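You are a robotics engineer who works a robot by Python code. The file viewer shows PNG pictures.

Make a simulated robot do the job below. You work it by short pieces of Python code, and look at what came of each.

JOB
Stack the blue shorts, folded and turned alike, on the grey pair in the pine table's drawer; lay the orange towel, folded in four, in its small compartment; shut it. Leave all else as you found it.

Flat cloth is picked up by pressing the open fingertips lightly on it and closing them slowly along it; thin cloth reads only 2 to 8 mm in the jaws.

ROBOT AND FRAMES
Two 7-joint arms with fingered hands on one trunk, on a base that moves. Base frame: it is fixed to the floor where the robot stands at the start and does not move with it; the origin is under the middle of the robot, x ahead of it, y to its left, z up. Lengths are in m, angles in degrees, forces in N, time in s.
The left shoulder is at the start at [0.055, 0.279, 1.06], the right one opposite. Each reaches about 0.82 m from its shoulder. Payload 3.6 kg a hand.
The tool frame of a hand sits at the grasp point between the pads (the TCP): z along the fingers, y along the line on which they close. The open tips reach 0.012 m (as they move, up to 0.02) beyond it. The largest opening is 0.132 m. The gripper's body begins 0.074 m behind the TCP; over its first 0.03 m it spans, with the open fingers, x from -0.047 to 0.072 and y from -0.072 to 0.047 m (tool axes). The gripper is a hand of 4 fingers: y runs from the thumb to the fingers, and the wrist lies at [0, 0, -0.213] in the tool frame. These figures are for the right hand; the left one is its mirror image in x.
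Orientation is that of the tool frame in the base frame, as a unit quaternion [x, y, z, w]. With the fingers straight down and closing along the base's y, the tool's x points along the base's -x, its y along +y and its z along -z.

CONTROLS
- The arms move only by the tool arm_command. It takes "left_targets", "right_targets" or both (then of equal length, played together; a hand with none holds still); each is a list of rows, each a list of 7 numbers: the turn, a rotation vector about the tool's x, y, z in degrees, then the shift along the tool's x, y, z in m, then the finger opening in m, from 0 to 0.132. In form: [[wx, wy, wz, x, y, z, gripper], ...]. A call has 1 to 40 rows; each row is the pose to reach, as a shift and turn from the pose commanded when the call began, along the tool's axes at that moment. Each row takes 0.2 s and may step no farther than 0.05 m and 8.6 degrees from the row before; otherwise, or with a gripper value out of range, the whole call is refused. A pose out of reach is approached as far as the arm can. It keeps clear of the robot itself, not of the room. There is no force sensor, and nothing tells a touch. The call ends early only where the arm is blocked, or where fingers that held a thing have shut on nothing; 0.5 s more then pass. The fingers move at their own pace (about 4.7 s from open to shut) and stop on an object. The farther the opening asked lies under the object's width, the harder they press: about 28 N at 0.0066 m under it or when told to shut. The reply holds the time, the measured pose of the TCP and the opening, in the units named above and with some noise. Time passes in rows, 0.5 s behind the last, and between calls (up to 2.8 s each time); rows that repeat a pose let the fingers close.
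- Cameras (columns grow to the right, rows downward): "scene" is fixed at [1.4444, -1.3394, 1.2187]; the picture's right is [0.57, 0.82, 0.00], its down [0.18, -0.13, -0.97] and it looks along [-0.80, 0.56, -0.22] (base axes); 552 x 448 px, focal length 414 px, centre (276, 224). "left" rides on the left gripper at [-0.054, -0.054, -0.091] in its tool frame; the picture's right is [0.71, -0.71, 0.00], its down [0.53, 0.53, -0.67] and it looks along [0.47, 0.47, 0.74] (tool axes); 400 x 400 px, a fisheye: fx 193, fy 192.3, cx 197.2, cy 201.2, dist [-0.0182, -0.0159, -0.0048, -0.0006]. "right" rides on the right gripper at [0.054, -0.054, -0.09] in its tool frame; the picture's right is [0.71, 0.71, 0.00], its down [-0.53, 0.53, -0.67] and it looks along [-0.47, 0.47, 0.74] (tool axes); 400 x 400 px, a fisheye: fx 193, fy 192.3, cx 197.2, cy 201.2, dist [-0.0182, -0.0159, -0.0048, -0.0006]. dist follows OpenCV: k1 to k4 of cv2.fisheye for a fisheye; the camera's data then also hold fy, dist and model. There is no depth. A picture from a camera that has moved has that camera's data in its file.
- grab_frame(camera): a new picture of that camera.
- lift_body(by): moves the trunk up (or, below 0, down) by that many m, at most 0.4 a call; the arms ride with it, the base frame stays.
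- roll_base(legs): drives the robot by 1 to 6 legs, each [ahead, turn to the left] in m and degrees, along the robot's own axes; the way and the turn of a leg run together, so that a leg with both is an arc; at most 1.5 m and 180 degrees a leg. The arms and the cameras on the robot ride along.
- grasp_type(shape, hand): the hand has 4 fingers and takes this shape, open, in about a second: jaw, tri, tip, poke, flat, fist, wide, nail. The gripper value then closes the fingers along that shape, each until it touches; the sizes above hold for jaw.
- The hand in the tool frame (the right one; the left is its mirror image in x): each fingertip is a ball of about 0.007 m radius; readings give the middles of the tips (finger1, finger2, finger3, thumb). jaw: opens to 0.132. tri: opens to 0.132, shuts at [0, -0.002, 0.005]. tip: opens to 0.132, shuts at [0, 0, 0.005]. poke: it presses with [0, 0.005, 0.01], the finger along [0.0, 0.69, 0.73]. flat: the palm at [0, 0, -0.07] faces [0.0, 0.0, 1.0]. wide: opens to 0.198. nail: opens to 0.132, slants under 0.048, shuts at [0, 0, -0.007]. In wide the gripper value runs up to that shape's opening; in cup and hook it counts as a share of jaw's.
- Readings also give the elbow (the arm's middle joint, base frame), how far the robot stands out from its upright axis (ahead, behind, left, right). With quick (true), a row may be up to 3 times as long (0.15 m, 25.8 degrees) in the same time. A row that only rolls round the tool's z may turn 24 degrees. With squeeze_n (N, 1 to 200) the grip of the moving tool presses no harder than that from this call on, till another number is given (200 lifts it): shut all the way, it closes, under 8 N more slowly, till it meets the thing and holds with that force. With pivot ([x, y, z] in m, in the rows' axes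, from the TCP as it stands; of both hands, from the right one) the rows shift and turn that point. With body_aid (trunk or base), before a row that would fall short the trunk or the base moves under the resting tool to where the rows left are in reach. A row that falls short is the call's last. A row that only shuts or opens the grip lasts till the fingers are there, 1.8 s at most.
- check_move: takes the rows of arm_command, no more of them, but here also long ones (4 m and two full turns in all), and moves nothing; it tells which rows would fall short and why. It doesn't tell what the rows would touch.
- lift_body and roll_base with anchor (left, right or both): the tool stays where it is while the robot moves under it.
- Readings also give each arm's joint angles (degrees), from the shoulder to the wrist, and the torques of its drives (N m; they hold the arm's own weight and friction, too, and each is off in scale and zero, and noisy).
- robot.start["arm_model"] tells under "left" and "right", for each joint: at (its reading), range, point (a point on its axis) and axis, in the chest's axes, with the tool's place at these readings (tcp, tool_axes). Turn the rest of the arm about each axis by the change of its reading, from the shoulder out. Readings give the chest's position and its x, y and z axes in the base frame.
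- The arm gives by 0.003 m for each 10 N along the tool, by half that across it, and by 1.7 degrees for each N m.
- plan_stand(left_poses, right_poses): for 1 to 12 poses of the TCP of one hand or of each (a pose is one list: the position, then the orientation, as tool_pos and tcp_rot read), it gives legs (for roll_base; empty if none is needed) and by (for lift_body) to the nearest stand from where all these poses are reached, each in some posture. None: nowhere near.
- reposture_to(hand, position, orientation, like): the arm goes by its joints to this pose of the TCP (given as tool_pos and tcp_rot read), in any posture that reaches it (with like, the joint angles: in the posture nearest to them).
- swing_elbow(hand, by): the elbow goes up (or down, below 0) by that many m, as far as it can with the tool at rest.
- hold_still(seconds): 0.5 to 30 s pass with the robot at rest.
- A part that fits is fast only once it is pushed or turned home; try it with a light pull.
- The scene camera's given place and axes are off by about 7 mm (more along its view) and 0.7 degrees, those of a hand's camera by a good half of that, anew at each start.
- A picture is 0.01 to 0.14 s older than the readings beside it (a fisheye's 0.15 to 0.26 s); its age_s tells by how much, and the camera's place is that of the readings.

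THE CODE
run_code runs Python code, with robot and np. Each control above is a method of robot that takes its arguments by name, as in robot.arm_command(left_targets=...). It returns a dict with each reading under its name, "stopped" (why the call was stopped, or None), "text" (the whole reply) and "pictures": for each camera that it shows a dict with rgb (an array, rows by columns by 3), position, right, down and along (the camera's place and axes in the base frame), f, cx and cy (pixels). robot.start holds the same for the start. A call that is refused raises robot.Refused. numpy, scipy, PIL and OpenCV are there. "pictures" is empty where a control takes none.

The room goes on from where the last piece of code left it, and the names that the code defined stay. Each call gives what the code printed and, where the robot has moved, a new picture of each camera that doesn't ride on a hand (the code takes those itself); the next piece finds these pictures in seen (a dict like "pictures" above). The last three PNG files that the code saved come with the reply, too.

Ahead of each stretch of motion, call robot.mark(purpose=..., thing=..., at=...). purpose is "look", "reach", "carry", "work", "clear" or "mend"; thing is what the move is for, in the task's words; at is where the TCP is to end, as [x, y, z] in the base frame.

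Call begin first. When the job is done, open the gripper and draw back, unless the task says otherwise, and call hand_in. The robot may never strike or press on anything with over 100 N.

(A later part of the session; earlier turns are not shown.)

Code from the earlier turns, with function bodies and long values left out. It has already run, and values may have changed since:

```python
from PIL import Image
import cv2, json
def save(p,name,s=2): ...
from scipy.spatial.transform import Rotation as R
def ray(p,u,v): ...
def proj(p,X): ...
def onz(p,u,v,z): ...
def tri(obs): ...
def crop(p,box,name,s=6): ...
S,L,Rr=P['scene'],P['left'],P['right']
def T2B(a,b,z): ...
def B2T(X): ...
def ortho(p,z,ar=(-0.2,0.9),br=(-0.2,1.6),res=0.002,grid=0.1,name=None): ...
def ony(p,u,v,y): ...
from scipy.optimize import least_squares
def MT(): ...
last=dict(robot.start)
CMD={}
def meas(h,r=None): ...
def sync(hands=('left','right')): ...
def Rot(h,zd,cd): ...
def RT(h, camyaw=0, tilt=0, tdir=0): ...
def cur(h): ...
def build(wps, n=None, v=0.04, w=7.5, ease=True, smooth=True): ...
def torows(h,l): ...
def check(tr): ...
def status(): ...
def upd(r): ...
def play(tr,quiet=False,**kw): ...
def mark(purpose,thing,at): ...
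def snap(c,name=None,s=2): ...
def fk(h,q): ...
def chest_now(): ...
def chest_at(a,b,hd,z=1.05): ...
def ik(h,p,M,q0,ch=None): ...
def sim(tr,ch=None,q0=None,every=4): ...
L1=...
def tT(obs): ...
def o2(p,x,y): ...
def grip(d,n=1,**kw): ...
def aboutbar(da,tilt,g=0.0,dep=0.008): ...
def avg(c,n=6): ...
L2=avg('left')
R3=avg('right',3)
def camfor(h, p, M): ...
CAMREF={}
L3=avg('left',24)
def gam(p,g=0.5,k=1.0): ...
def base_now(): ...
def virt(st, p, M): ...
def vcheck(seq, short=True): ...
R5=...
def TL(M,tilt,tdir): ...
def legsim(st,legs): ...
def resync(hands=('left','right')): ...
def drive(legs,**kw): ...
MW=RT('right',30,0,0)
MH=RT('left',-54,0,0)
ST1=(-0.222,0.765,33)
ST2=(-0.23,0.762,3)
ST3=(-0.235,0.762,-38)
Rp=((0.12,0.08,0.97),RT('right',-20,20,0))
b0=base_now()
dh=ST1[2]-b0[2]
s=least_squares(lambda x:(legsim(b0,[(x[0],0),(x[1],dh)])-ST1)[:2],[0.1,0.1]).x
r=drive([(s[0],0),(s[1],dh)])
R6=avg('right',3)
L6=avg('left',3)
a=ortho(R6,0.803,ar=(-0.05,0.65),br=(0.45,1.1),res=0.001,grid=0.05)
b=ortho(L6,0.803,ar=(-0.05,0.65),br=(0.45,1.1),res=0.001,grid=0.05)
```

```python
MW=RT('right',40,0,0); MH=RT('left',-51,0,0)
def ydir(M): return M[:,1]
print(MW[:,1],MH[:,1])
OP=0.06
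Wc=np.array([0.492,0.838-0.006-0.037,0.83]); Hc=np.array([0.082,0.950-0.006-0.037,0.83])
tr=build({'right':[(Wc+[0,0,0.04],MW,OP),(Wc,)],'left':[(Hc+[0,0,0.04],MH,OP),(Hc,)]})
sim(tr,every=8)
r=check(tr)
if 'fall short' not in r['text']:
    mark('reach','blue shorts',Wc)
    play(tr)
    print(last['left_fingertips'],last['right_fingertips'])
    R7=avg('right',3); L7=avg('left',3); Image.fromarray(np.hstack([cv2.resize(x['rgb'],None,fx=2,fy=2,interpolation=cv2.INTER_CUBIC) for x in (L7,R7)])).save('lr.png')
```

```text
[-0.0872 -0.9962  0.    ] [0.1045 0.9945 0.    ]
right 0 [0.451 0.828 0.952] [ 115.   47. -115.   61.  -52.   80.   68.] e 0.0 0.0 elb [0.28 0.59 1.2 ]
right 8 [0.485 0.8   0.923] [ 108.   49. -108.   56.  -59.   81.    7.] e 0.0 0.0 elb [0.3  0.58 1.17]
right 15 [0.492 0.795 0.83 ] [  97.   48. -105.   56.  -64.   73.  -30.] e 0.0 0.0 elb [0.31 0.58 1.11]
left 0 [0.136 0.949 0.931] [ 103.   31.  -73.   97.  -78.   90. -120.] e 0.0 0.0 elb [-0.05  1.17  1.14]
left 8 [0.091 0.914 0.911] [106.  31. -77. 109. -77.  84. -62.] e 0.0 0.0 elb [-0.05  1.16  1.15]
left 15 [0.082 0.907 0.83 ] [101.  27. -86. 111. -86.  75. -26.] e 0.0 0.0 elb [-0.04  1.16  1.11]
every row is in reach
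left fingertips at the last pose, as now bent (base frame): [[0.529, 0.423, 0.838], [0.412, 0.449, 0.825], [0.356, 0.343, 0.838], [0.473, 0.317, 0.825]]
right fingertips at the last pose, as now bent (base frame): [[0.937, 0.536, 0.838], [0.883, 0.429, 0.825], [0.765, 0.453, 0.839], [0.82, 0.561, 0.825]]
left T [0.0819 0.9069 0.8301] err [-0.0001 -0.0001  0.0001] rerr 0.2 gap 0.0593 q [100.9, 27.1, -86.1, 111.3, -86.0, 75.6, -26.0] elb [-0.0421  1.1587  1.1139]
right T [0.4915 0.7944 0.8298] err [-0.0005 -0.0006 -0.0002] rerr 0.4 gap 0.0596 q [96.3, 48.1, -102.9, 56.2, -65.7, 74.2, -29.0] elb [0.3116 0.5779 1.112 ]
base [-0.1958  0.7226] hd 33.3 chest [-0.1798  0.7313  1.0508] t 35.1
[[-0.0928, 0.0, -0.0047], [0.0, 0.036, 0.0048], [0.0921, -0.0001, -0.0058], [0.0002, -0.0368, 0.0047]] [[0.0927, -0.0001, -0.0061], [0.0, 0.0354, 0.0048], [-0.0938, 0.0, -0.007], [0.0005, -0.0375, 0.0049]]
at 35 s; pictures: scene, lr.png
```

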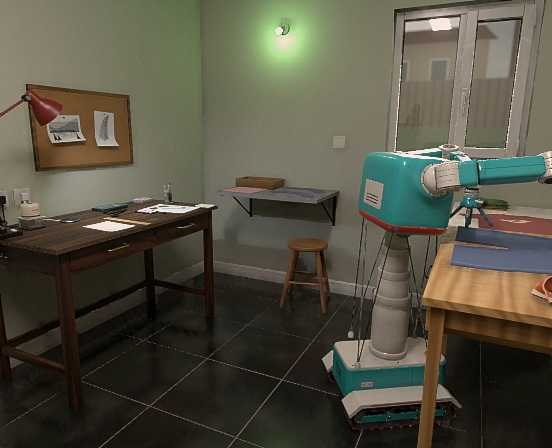

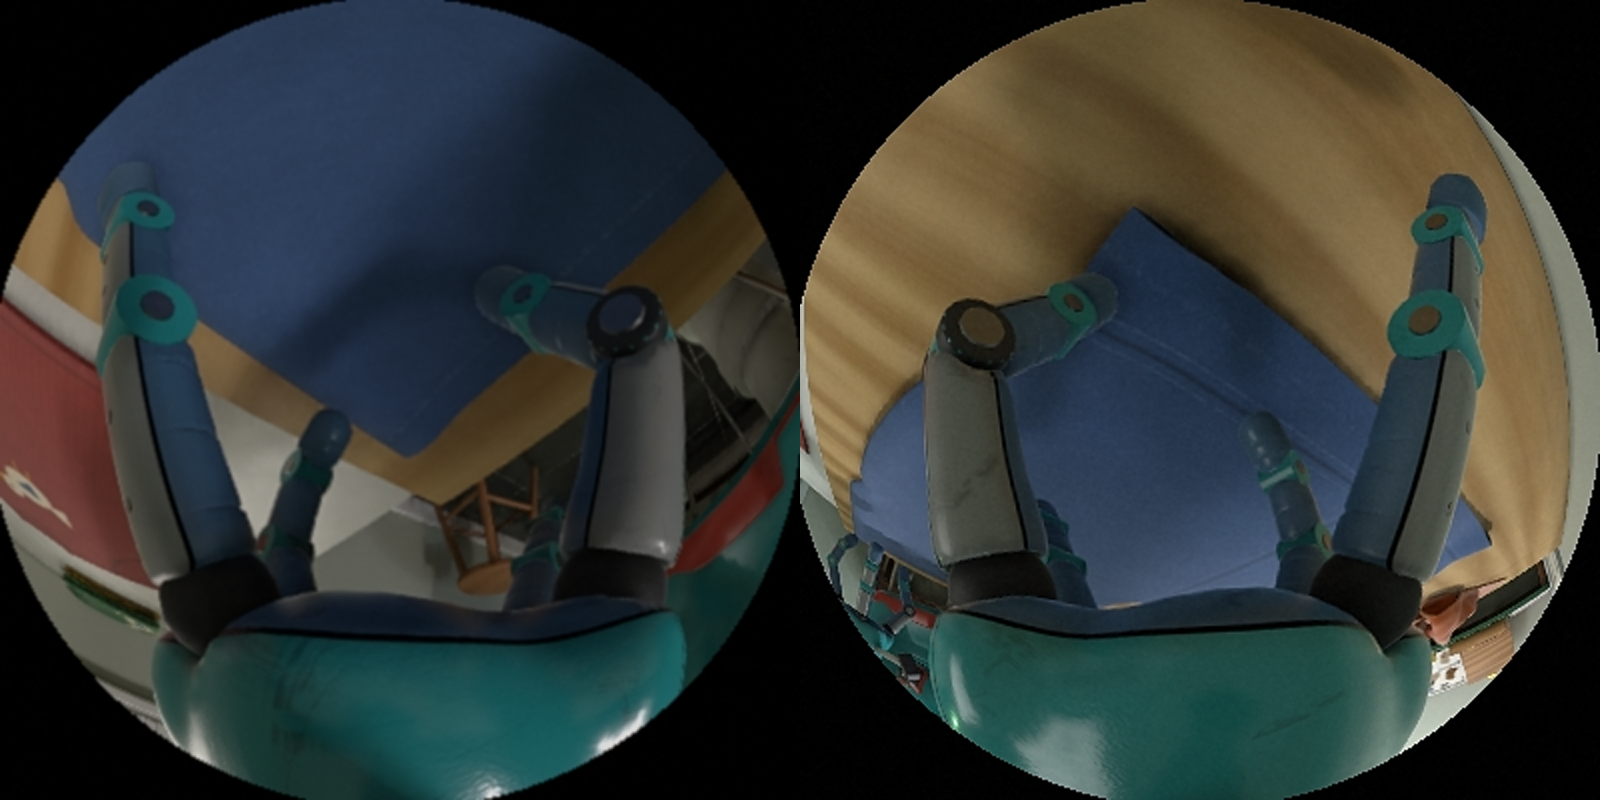

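```python
tT([o2(R6,286,194),o2(R7,1135-800,207)]); tT([o2(L6,538,152),o2(L7,406,457)])
def lr(a,b,name='lr.png',s=2):
    Image.fromarray(np.hstack([cv2.resize(x['rgb'],None,fx=s,fy=s,interpolation=cv2.INTER_CUBIC) for x in (a,b)])).save(name)
def tipsB(h):
    p,M=meas(h); return np.array(last[h+'_fingertips'])@M.T+p
ims=[]
for h,pic in (('left',L7),('right',R7)):
    im=cv2.resize(pic['rgb'],None,fx=2,fy=2,interpolation=cv2.INTER_CUBIC)
    for X in tipsB(h):
        uv=(proj(pic,X)+.5)*2; rad=2*193*0.007/np.linalg.norm(X-pic['position'])
        cv2.circle(im,(int(uv[0]),int(uv[1])),int(rad),(255,255,0),1)
        Y=X.copy(); Y[2]=0.804; uv=(proj(pic,Y)+.5)*2; cv2.drawMarker(im,(int(uv[0]),int(uv[1])),(255,0,0),0,10,1)
    ims.append(im)
Image.fromarray(np.hstack(ims)).save('lr.png')
```

```text
[0.523  0.8386 0.8086] [[np.float64(0.2), np.float64(2.3)], [np.float64(5.2), np.float64(-0.1)]]
[0.0352 0.9548 0.8004] [[np.float64(-0.2), np.float64(0.7)], [np.float64(1.0), np.float64(-0.0)]]
at 35 s; pictures: lr.png
```

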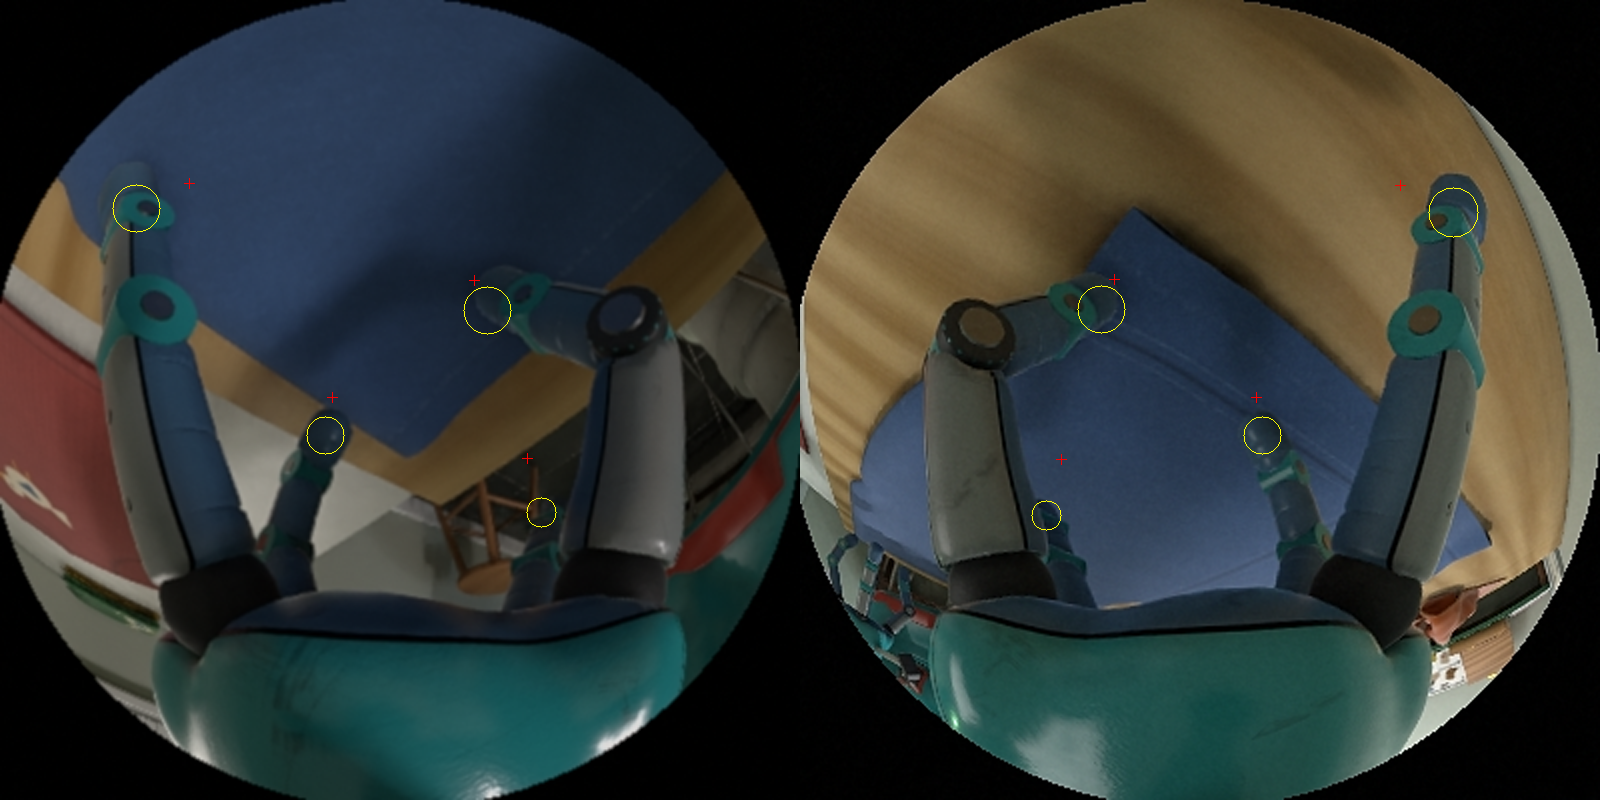

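```python
CAL={}
def calib(h,obs):
    ref=CAMREF[h]
    def cam(x):
        D=R.from_rotvec(x[3:6]).as_matrix(); c=dict(ref['c']); c.update(position=ref['p']+x[:3],right=D@ref['r'],down=D@ref['d'],along=D@ref['a']); return c
    def f(x):
        c=cam(x); return np.r_[np.concatenate([proj(c,np.array(X))-(np.array(uv)/2-.5) for X,uv in obs])/1.0,x[:3]/0.004,x[3:6]/np.radians(0.45)]
    s=least_squares(f,np.zeros(6)); print(h,s.x[:3]*1000,np.degrees(s.x[3:]),np.round(s.fun[:-6],1)); CAL[h]=s.x
l0=robot.start['left_fingertips']; r0=robot.start['right_fingertips']; l7=last['left_fingertips']; r7=last['right_fingertips']
calib('left',[(l7[0],(127,188)),(l7[3],(502,291)),(l7[1],(331,429)),(l7[2],(557,520)),(l0[0],(208,210)),(l0[3],(603,213)),(l0[1],(274,475)),(l0[2],(530,473))])
calib('right',[(r7[3],(291,297)),(r7[0],(656,200)),(r7[1],(461,431)),(r7[2],(242,516)),(r0[3],(196,223)),(r0[0],(583,222)),(r0[1],(513,475)),(r0[2],(267,475))])
def fix(p,h):
    if p.get('fixed'): return p
    ref=CAMREF[h]; x=CAL[h]
    Mt=np.stack([p['right'],p['down'],p['along']],1)@np.linalg.inv(np.stack([ref['r'],ref['d'],ref['a']],1))
    D=R.from_rotvec(x[3:6]).as_matrix(); q=dict(p)
    q.update(position=p['position']+Mt@x[:3],right=Mt@D@ref['r'],down=Mt@D@ref['d'],along=Mt@D@ref['a'],fixed=True); return q
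fl=lambda p:fix(p,'left'); fr=lambda p:fix(p,'right')
tT([o2(fr(R6),286,194),o2(fr(R7),1135-800,207)]); tT([o2(fl(L6),538,152),o2(fl(L7),406,457),o2(fl(L),418,509),o2(fl(L2),97,374)])
tT([o2(fl(L1),341,428),o2(fl(L),607,70),o2(fl(L2),274,324)])
tT([o2(fl(L1),331,264),o2(fr(Rr),469,561),o2(fr(R6),735,245),o2(fr(R5),323,567),o2(fl(L3),53,317),o2(fl(L2),292,186)])
tT([o2(fl(L3),538,117),(fl(L2),105+1100/10-.5,160+625/10-.5),(fr(R3),50+860/7-.5,135/7-.5)])
tT([o2(fl(L3),463,473),(fl(L2),105+160/10-.5,160+738/10-.5)])
```

```text
left [4.9002 7.1015 4.2083] [ 0.01   -0.7085  0.2983] [ 2.  -1.7  0.8  1.3 -1.3  0.8 -0.3 -3.6 -2.7  1.9  0.6 -0.   0.4 -0.5
 -0.1  0.8]
right [-1.467   3.9825  1.6098] [ 0.2539  0.2323 -0.036 ] [ 1.2  0.4  0.3 -1.7  0.2  0.3 -1.5 -0.6 -0.7  0.8  0.1  1.9  0.3 -1.3
 -0.1 -0.5]
[0.521  0.837  0.8099] [[np.float64(0.0), np.float64(0.6)], [np.float64(1.4), np.float64(0.1)]]
[0.0426 0.953  0.8058] [[np.float64(0.4), np.float64(-1.8)], [np.float64(0.0), np.float64(-0.6)], [np.float64(-3.0), np.float64(1.2)], [np.float64(0.3), np.float64(0.8)]]
[0.0446 0.6743 0.8029] [[np.float64(-0.1), np.float64(0.2)], [np.float64(-1.3), np.float64(-2.2)], [np.float64(-0.5), np.float64(0.6)]]
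[0.2333 0.6343 0.7986] [[np.float64(2.4), np.float64(0.9)], [np.float64(0.3), np.float64(1.0)], [np.float64(-1.7), np.float64(-2.2)], [np.float64(-1.3), np.float64(0.7)], [np.float64(0.6), np.float64(4.4)], [np.float64(1.1), np.float64(1.2)]]
[-0.1282  0.5182  0.6816] [[np.float64(-4.1), np.float64(-1.0)], [np.float64(-0.5), np.float64(1.6)], [np.float64(2.4), np.float64(0.0)]]
[-0.1156  0.7927  0.6762] [[np.float64(-1.0), np.float64(-0.6)], [np.float64(-0.1), np.float64(0.7)]]
at 35 s; pictures: none, as the robot has not moved
```

```python
_snap=snap
def snap(c,name=None,s=2):
    p=_snap(c,name,s)
    return fix(p,c) if c in CAL else p
def closeup(h,pic,z,half=0.1,res=0.0004,ctr=None):
    c=cur(h)[0] if ctr is None else ctr; ar=(c[0]-half,c[0]+half); br=(c[1]-half,c[1]+half)
    im=ortho(fix(pic,h),z,ar=ar,br=br,res=res,grid=0.02)
    for X in tipsB(h):
        t=B2T(X); cv2.circle(im,(int((br[1]-t[1])/res),int((ar[1]-t[0])/res)),int(0.007/res),(255,60,60),1)
    return im[:int(2*half/res)-1,:int(2*half/res)-1]
Image.fromarray(np.hstack([closeup('left',L7,0.805),closeup('right',R7,0.806)])).save('o.png')
```

```text
at 35 s; pictures: o.png
```

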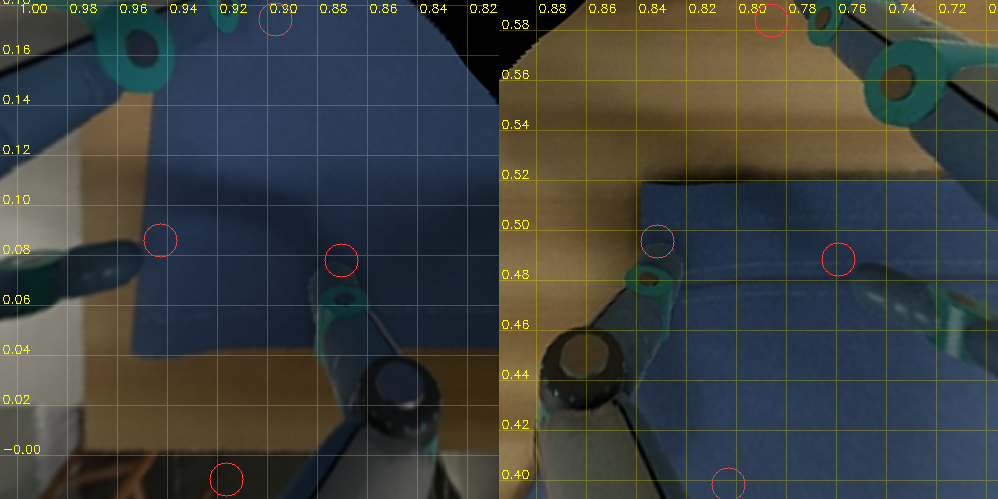

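```python
def down(d,n=3,**kw):
    tr=build({h:[((cur(h)[0][0],cur(h)[0][1],z),)] for h,z in d.items()},n=n,ease=False)
    play(tr,quiet=True,**kw); touch()
def touch():
    for h in ('left','right'):
        p,M=meas(h); c=CMD[h]
        print(h,'z %.4f'%p[2],'err',np.round((B2T(p)-B2T(c[0]))*1000,1),'rerr %.1f'%np.degrees(R.from_matrix(c[1].T@M).magnitude()),'gap',last[h+'_finger_gap'],'tips',last[h+'_fingertips'],'tq',last[h+'_joint torques'])
touch()
down({'left':0.8125,'right':0.8135})
```

```text
left z 0.8301 err [-0.1 -0.1  0.1] rerr 0.2 gap 0.0593 tips [[-0.0928, 0.0, -0.0047], [0.0, 0.036, 0.0048], [0.0921, -0.0001, -0.0058], [0.0002, -0.0368, 0.0047]] tq [13.84, 4.49, 6.36, -0.19, -0.04, -0.01, -0.14]
right z 0.8298 err [-0.5 -0.6 -0.2] rerr 0.4 gap 0.0596 tips [[0.0927, -0.0001, -0.0061], [0.0, 0.0354, 0.0048], [-0.0938, 0.0, -0.007], [0.0005, -0.0375, 0.0049]] tq [19.96, 6.57, 2.63, -1.92, -0.07, -0.08, 0.09]
left z 0.8135 err [0.  0.4 1. ] rerr 0.2 gap 0.0598 tips [[-0.0921, -0.0005, -0.0066], [-0.0003, 0.0375, 0.0052], [0.0921, -0.0002, -0.0066], [0.0002, -0.0368, 0.0047]] tq [12.82, 3.09, 5.11, -0.57, -0.17, -0.06, -0.11]
right z 0.8153 err [0.  0.1 1.8] rerr 0.4 gap 0.0606 tips [[0.0927, -0.0001, -0.0061], [0.0, 0.0354, 0.0048], [-0.0904, 0.0003, -0.0041], [0.0005, -0.0375, 0.0049]] tq [18.0, 5.34, 2.06, -1.61, 0.14, -0.06, 0.12]
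at 36 s; pictures: scene
```

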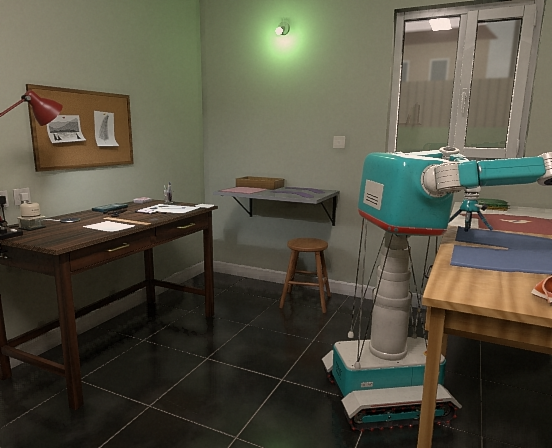

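```python
def pinch(d,step=0.0055,hold=2,**kw):
    # d: {hand: shift vector (table frame) made while closing}
    g0=max(cur(h)[2] for h in d); n=int(np.ceil(g0/step)); tr={}
    for h,sh in d.items():
        p,Mx,g=cur(h); l=[]
        for i in range(1,n+1):
            gi=g*(1-i/n); gi=0 if gi<0.008 else gi
            l.append((p+np.array(sh)*min(1,max(0,(i-0.5)/n*1.04)),Mx,gi))
        l+= [(p+np.array(sh),Mx,0)]*hold
        tr[h]=l
    play(tr,quiet=True,**kw); touch()
mark('work','blue shorts',cur('right')[0]+0.027*MW[:,1])
pinch({'left':-0.027*MH[:,1]+[0,0,-0.0005],'right':0.027*MW[:,1]},squeeze_n=200)
L8=snap('left'); R8=snap('right'); lr(L8,R8)
```

```text
left z 0.8139 err [0.2 0.  1.9] rerr 0.3 gap 0.0322 tips [[-0.0966, -0.0002, -0.0084], [-0.0001, -0.0031, 0.0053], [0.0961, 0.0003, -0.0098], [0.0001, -0.0451, 0.0052]] tq [12.54, 2.82, 4.97, -0.07, -0.02, -0.07, -0.06]
right z 0.8144 err [-0.1  0.5  0.9] rerr 0.3 gap 0.0174 tips [[0.0748, 0.0003, 0.0036], [-0.0001, -0.019, -0.0035], [-0.0772, 0.0006, 0.0025], [0.0008, -0.0299, 0.0041]] tq [17.31, 5.85, 2.3, -1.91, -0.28, 0.23, 0.09]
at 40 s; pictures: scene, lr.png
```

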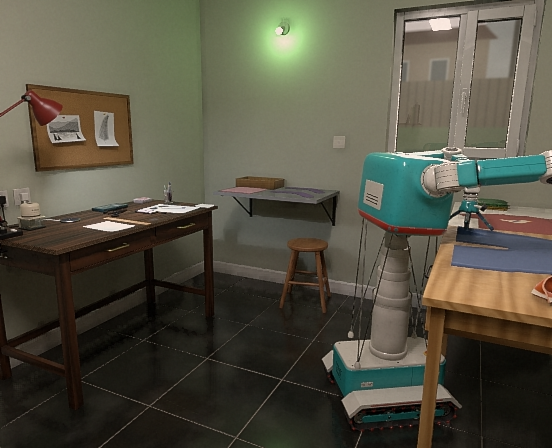

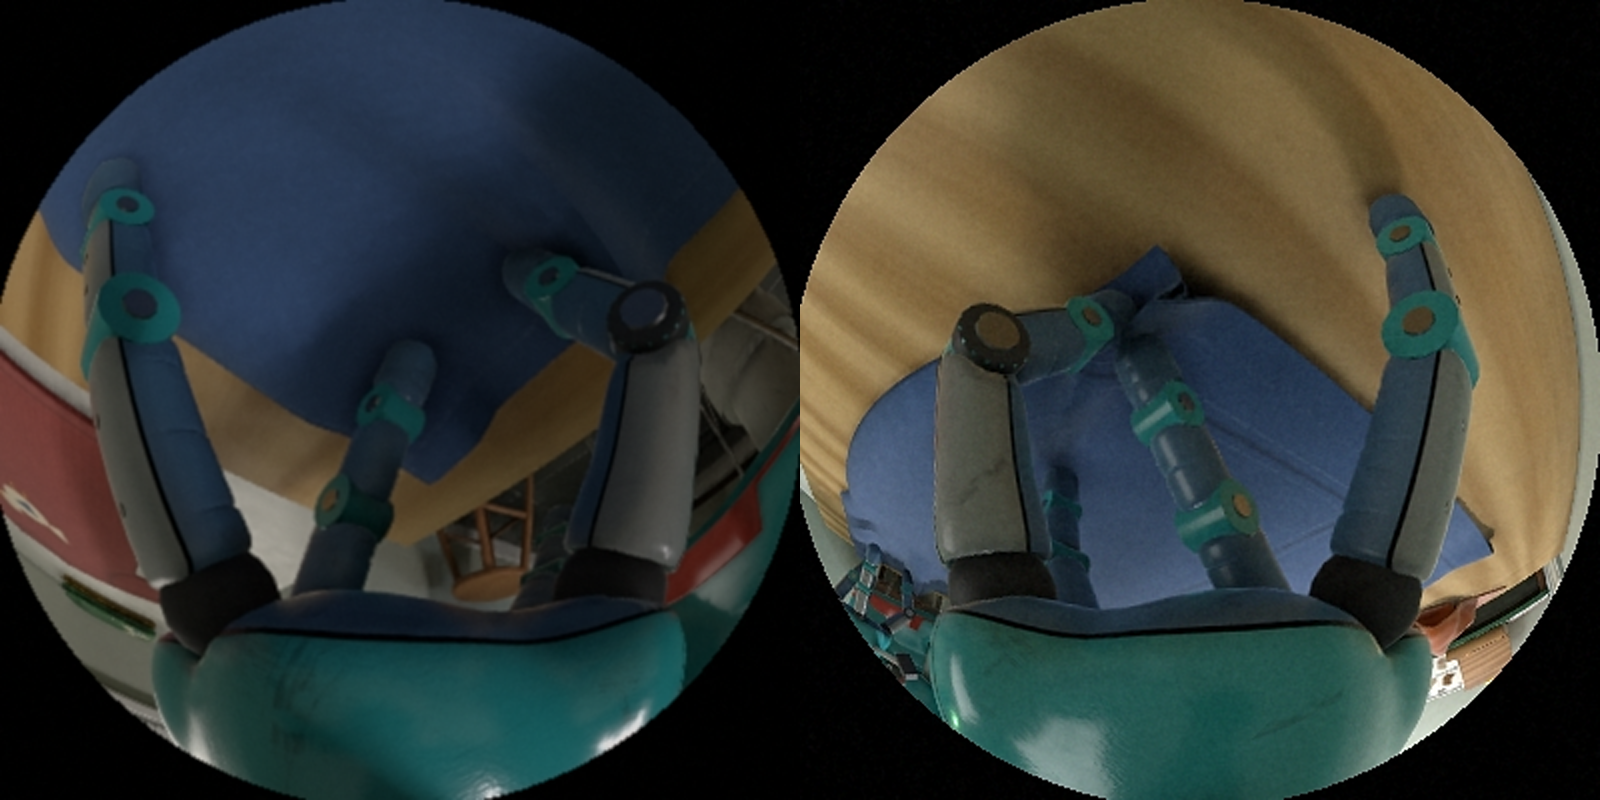

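```python
def refresh():
    r=robot.grab_frame(camera='left'); upd(r); return r
r=refresh(); print(r.keys()); touch()
L8=avg('left',4); R8=avg('right',4)
a=cv2.resize(gam(L8,0.6)['rgb'][100:260,130:330],None,fx=4,fy=4,interpolation=cv2.INTER_CUBIC); b=cv2.resize(gam(R8,0.6)['rgb'][100:260,70:270],None,fx=4,fy=4,interpolation=cv2.INTER_CUBIC)
Image.fromarray(np.hstack([a,b])).save('lr.png')
S8=avg('scene',4); crop(S8,(440,190,552,290),'a.png',9)
```

```text
dict_keys(['stopped', 'text', 'taken', 'pictures'])
left z 0.8139 err [0.2 0.  1.9] rerr 0.3 gap 0.0322 tips [[-0.0966, -0.0002, -0.0084], [-0.0001, -0.0031, 0.0053], [0.0961, 0.0003, -0.0098], [0.0001, -0.0451, 0.0052]] tq [12.54, 2.82, 4.97, -0.07, -0.02, -0.07, -0.06]
right z 0.8144 err [-0.1  0.5  0.9] rerr 0.3 gap 0.0174 tips [[0.0748, 0.0003, 0.0036], [-0.0001, -0.019, -0.0035], [-0.0772, 0.0006, 0.0025], [0.0008, -0.0299, 0.0041]] tq [17.31, 5.85, 2.3, -1.91, -0.28, 0.23, 0.09]
at 41 s; pictures: lr.png, a.png
```

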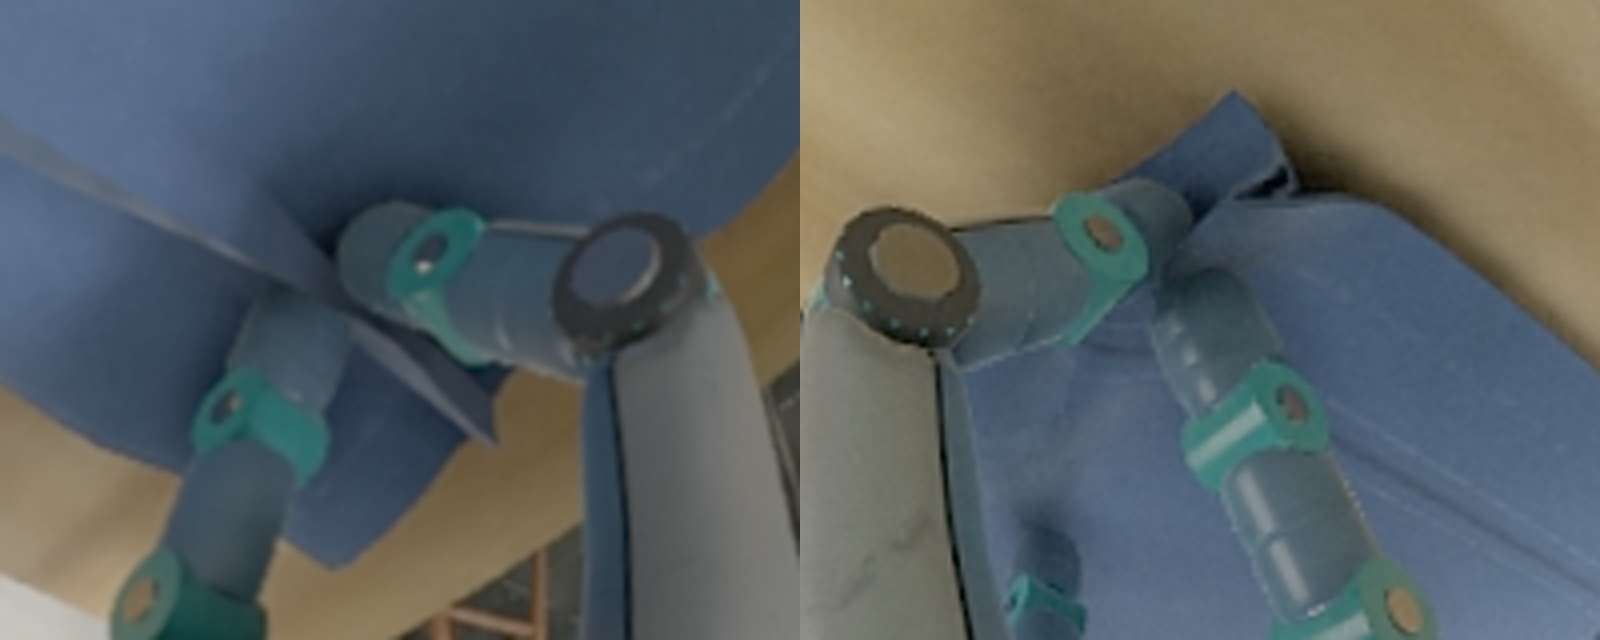

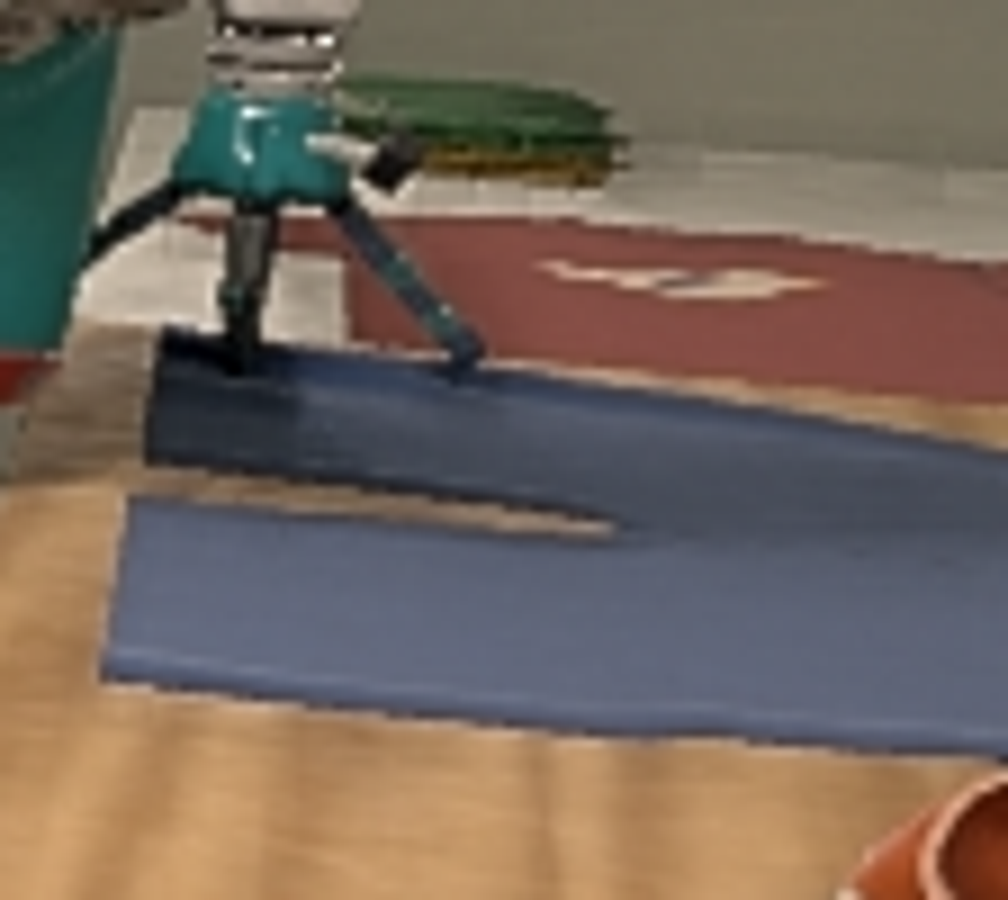

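```python
def both(name='lr.png',n=1):
    a=avg('left',n); b=avg('right',n); lr(a,b,name); return a,b
pl=cur('left')[0]; pr=cur('right')[0]; print(pl,pr)
mark('work','blue shorts',pr+[0,-0.005,0.07])
play(build({'left':[(pl+[0,0,0.08],)],'right':[(pr+[0,-0.005,0.06],)]},v=0.015),quiet=True); touch()
L9,R9=both()
```

```text
[0.0792 0.8801 0.812 ] [0.4896 0.7681 0.8135]
left z 0.8920 err [-0.1 -0.1  0. ] rerr 0.1 gap 0.0013 tips [[-0.0799, -0.0002, 0.0025], [-0.0001, -0.0031, 0.0053], [0.0772, -0.0004, 0.0027], [0.0004, -0.0149, 0.0062]] tq [13.87, 4.18, 6.29, -0.79, 0.11, 0.09, -0.1]
right z 0.8733 err [-0.7 -0.2 -0.2] rerr 0.2 gap 0.0173 tips [[0.0748, 0.0003, 0.0036], [-0.0004, -0.0186, -0.0038], [-0.0758, 0.0003, 0.0039], [0.0008, -0.0299, 0.0041]] tq [20.22, 4.92, 3.68, -2.36, -0.11, -0.21, 0.1]
at 43 s; pictures: scene, lr.png
```

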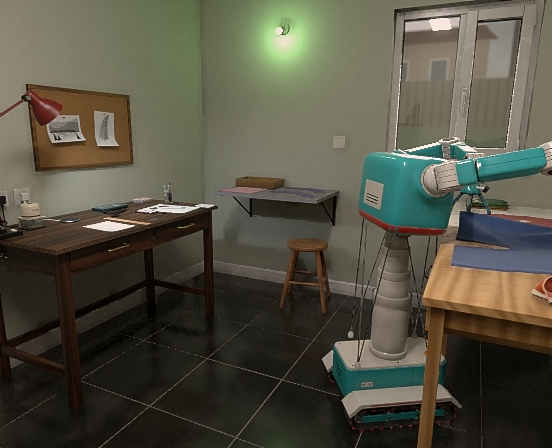

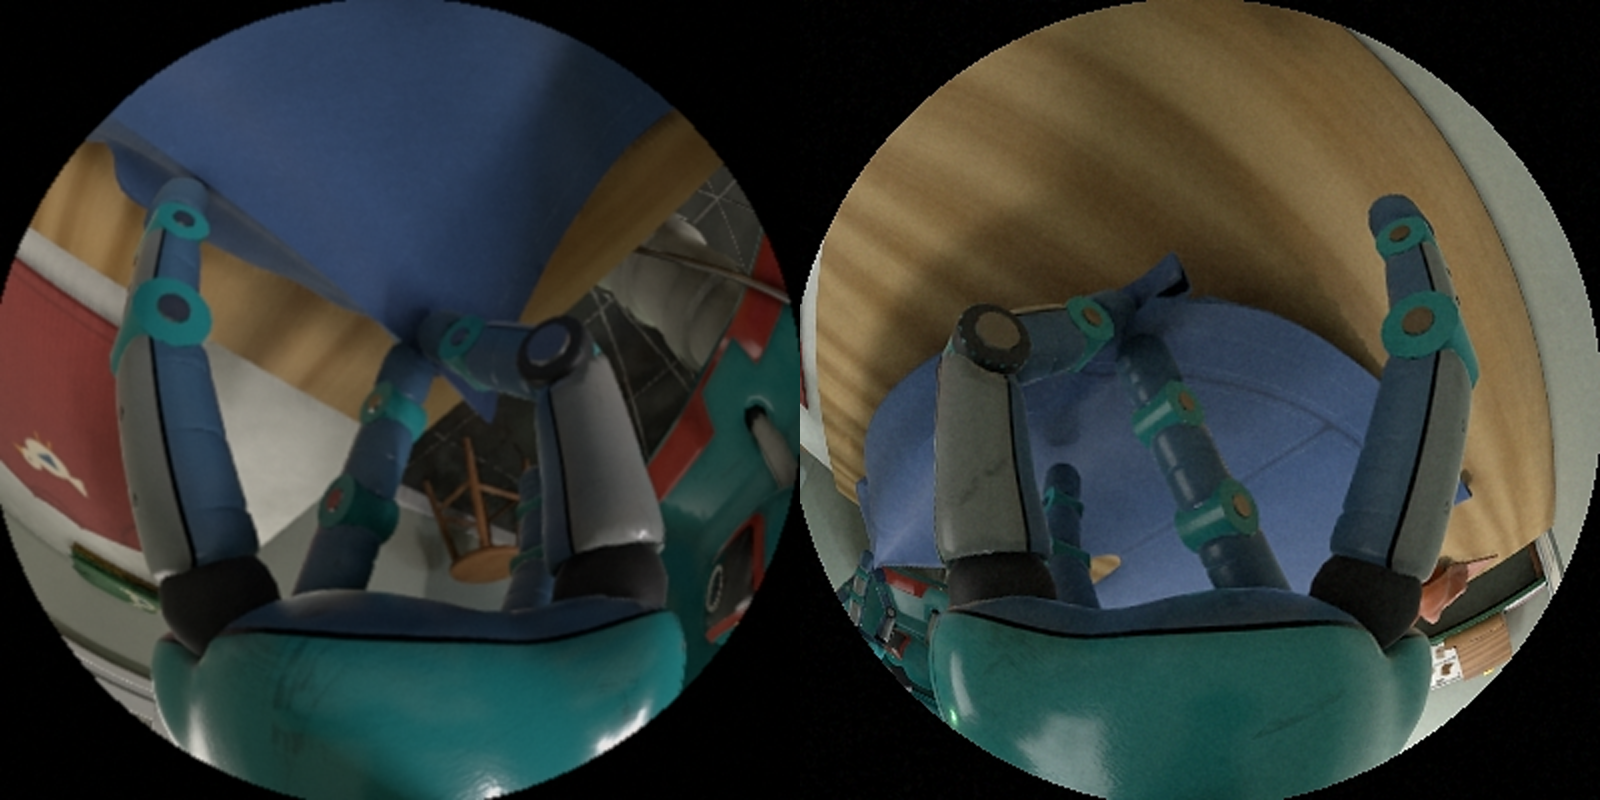

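```python
def pinchoff(h):
    t=np.array(last[h+'_fingertips']); return (t[1]+t[3])/2
OFF={h:pinchoff(h) for h in ('left','right')}; print(OFF)
def at(h,P,M): return (np.array(P)-M@OFF[h],M)
ST1=tuple(base_now())
MW0=RT('right',45,0,0); MH0=RT('left',-47,0,0)
top={'right':at('right',(0.49,0.665,0.922),TL(MW0,12,20)),'left':at('left',(0.09,0.735,1.015),TL(MH0,22,-90))}
for hd in (14,10,5):
    ST2=(-0.205,0.735,hd); ST3=(-0.235,0.76,-40)
    wput={'right':at('right',(0.49,0.505,0.83),TL(TL(MW0,35,90),6,0)),'left':at('left',(0.115,0.61,0.995),TL(MH0,32,-90))}
    vcheck([(ST1,top),(ST2,top),(ST2,wput),(ST2,{'right':((0.38,0.33,0.97),TL(MW0,20,60)),'left':wput['left']}),(ST3,{'right':Rp,'left':wput['left']}),(ST3,{'right':Rp,'left':at('left',(0.08,0.39,0.83),MH0)})])
```

```text
{'left': array([ 0.0002, -0.009 ,  0.0057]), 'right': array([ 0.0002, -0.0243,  0.0002])}
every row is in reach
every row is in reach
right hand would fall short: row 3 (row 3: the arm is stretched; short by 0.008 m and 1.0 degrees; no clear posture reaches the last pose from here; it does with the base 0.1 m ahead and 0.0 to the left; it does with the tool turned by [15.0, -1.0, -2.0] degrees about the base axes; with body_aid the robot looks for a place from which the rows are in reach)
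at 44 s; pictures: scene
```

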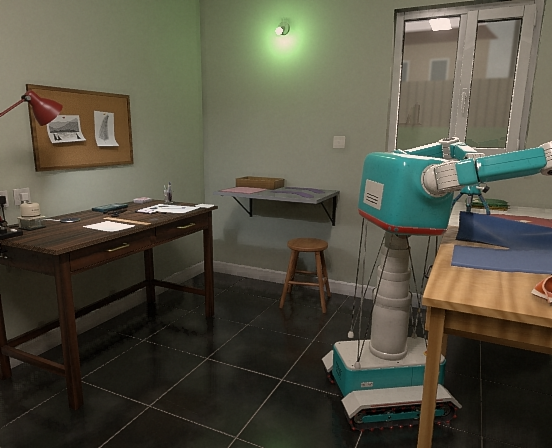

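```python
mid={'right':at('right',(0.49,0.74,0.905),TL(MW0,5,20)),'left':at('left',(0.083,0.825,0.965),TL(MH0,10,-90))}
tr=build({h:[mid[h],top[h]] for h in top},v=0.025)
mark('work','blue shorts',top['right'][0])
play(tr)
L10,R10=both()
```

```text
left T [0.0909 0.7448 1.0171] err [ 0.0004 -0.0007  0.0001] rerr 0.2 gap 0.0014 q [113.5, 17.5, -63.1, 97.0, -64.5, 75.2, -19.7] elb [-0.0211  1.0883  1.1751]
right T [0.49   0.6407 0.9197] err [ 0.     -0.0001 -0.0007] rerr 0.2 gap 0.0172 q [107.5, 83.7, -106.2, 92.5, -77.0, 68.9, -30.1] elb [0.2729 0.3985 1.1782]
base [-0.1958  0.7226] hd 33.3 chest [-0.1796  0.731   1.049 ] t 46.2
at 46 s; pictures: scene, lr.png
```

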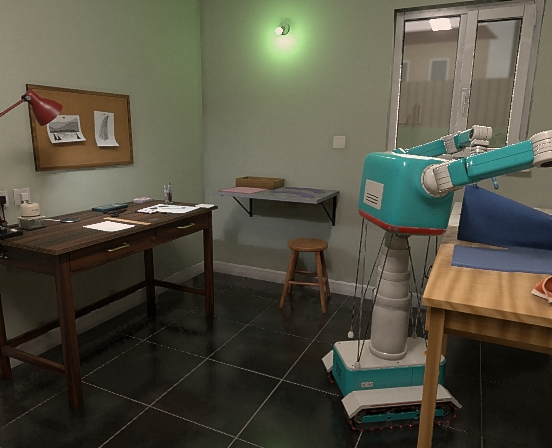

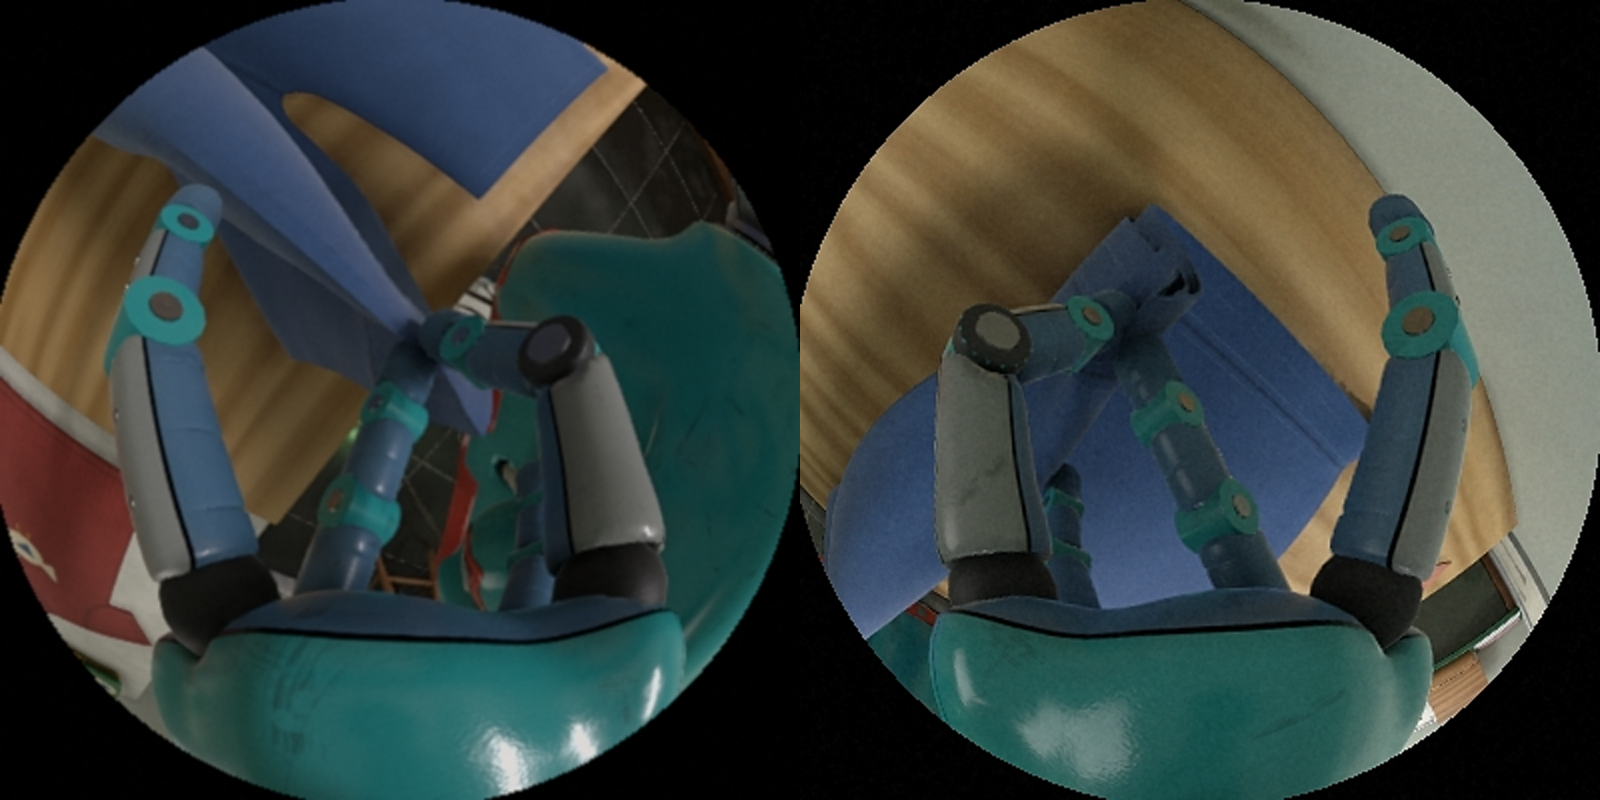

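```python
def ortho2(pl,pr,z,ar,br,res=0.001,name='o.png',grid=0.05):
    Image.fromarray(np.hstack([ortho(x,z,ar=ar,br=br,res=res,grid=grid) for x in (pl,pr)])).save(name)
drive([(-0.008,-20)],anchor='both')
L11,R11=both(n=3)
ortho2(L11,R11,0.805,(-0.05,0.62),(0.25,0.9))
```

```text
left T [0.0958 0.7464 1.0162] err [0. 0. 0.] rerr 0.0 gap 0.0014 q [111.2, 34.0, -65.6, 111.1, -66.7, 71.2, -2.4] elb [0.0677 1.1124 1.188 ]
right T [0.4945 0.6411 0.9201] err [0. 0. 0.] rerr 0.0 gap 0.0172 q [104.3, 45.9, -98.7, 56.6, -69.7, 72.4, -47.6] elb [0.219  0.455  1.1512]
base [-0.205  0.742] hd 13.5 chest [-0.1848  0.7441  1.0496] t 50.7
at 51 s; pictures: scene, lr.png, o.png
```

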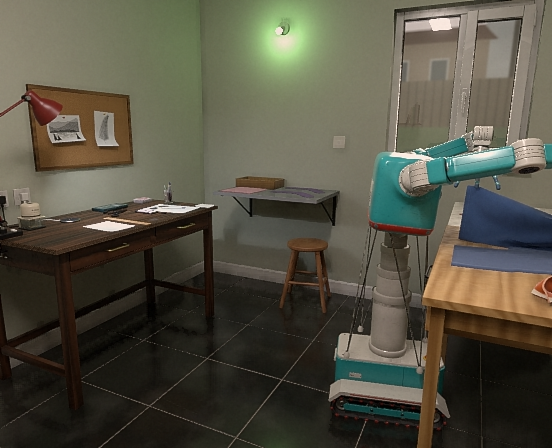

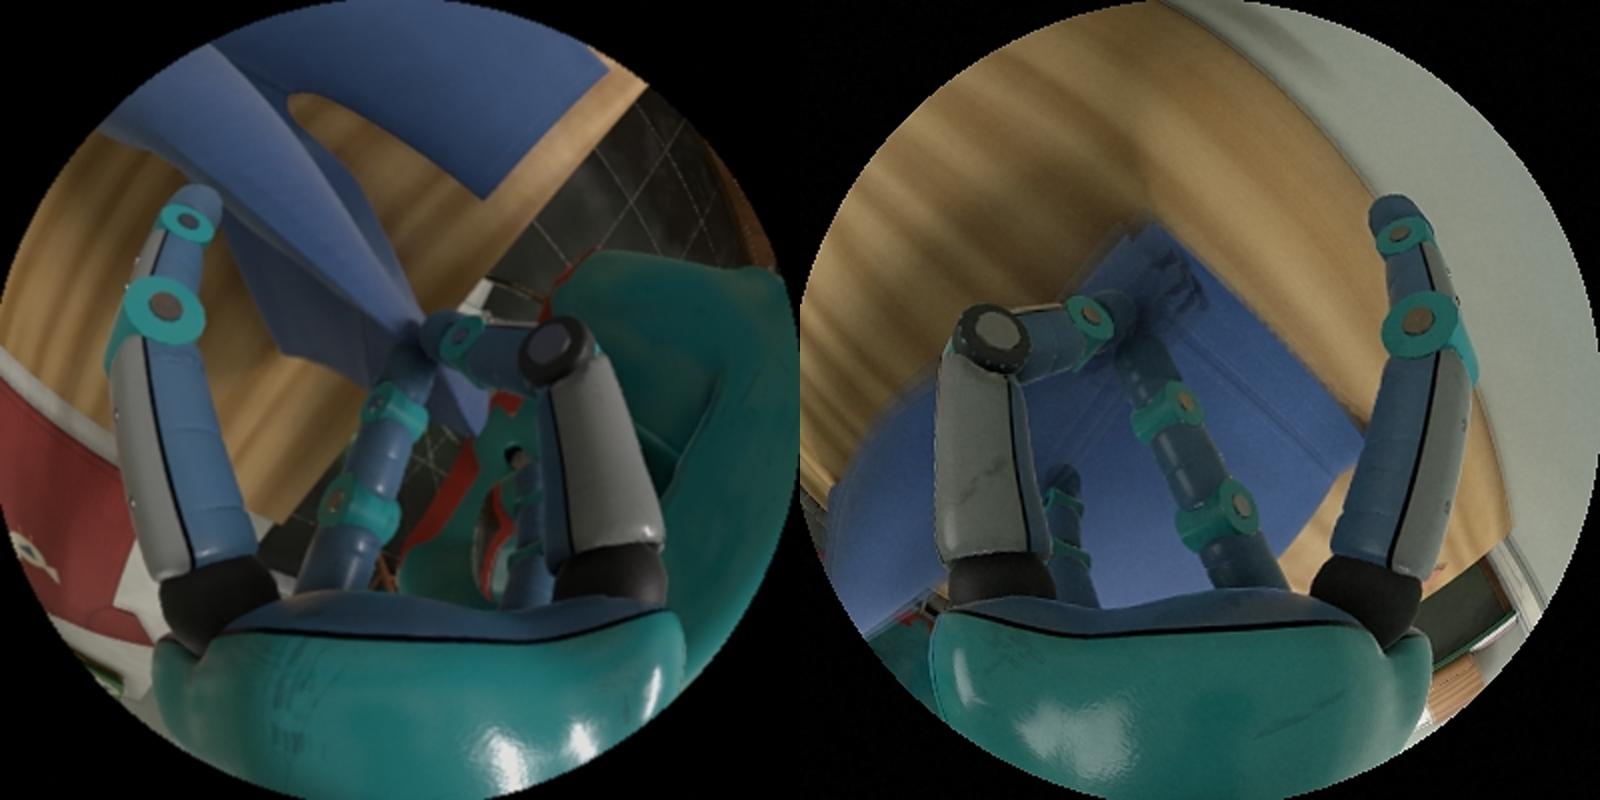

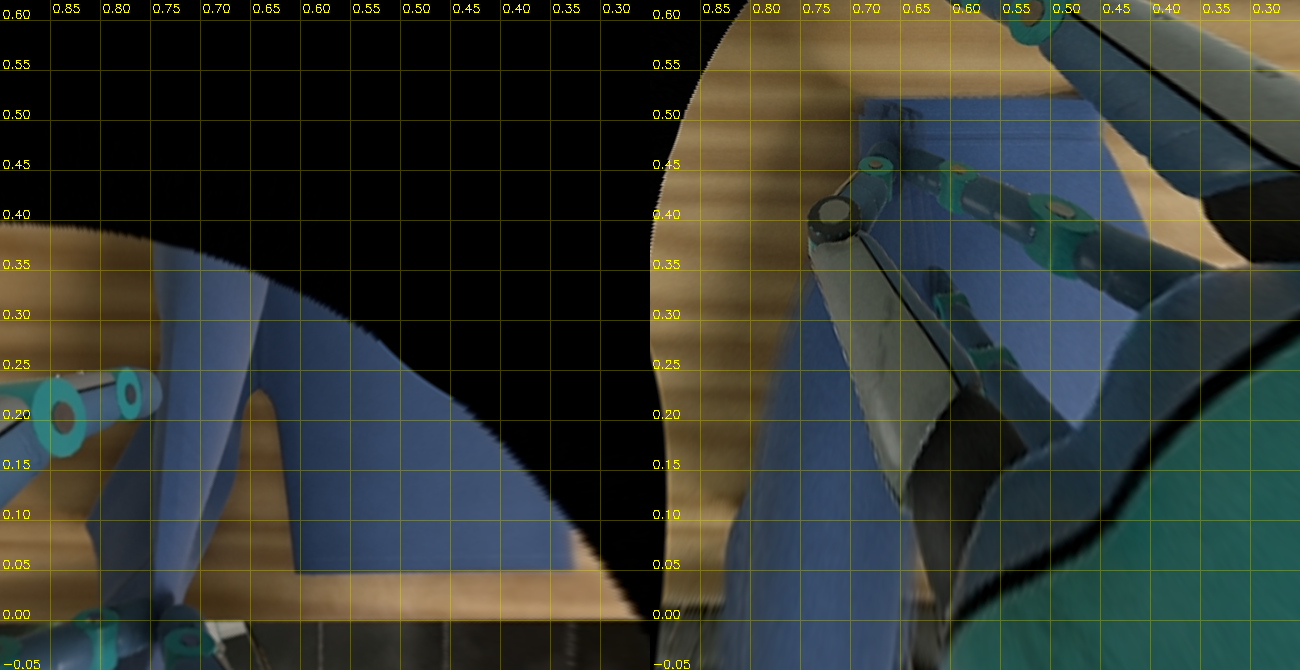

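```python
wmid={'right':at('right',(0.492,0.575,0.905),TL(TL(MW0,20,90),6,0)),'left':at('left',(0.10,0.675,1.02),TL(MH0,27,-90))}
wput={'right':at('right',(0.492,0.518,0.835),TL(TL(MW0,38,90),5,0)),'left':at('left',(0.115,0.615,0.995),TL(MH0,32,-90))}
tr=build({h:[wmid[h],wput[h]] for h in wput},v=0.02)
r=check(tr)
if 'fall short' not in r['text']:
    mark('work','blue shorts',wput['right'][0])
    play(tr)
    L12,R12=both(n=2)
    S12=avg('scene',3); crop(S12,(440,150,552,290),'a.png',7)
```

```text
every row is in reach
left fingertips at the last pose, as now bent (base frame): [[0.681, 0.192, 0.993], [0.617, 0.152, 0.991], [0.548, 0.119, 0.99], [0.622, 0.143, 0.998]]
right fingertips at the last pose, as now bent (base frame): [[1.067, 0.281, 0.823], [0.996, 0.25, 0.835], [0.937, 0.204, 0.81], [0.989, 0.262, 0.835]]
left T [0.1151 0.6259 0.9947] err [-0.0003  0.0002 -0.0004] rerr 0.3 gap 0.0025 q [111.1, 16.7, -68.2, 96.8, -74.6, 60.0, -1.0] elb [0.0923 1.0259 1.16  ]
right T [0.4923 0.499  0.8199] err [-0.0008  0.0002 -0.0003] rerr 0.3 gap 0.0158 q [73.9, 61.1, -77.9, 45.3, -42.2, 69.5, -91.4] elb [0.1937 0.3374 1.043 ]
base [-0.2052  0.7423] hd 13.5 chest [-0.1849  0.7444  1.0496] t 55.4
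at 56 s; pictures: scene, lr.png, a.png
```

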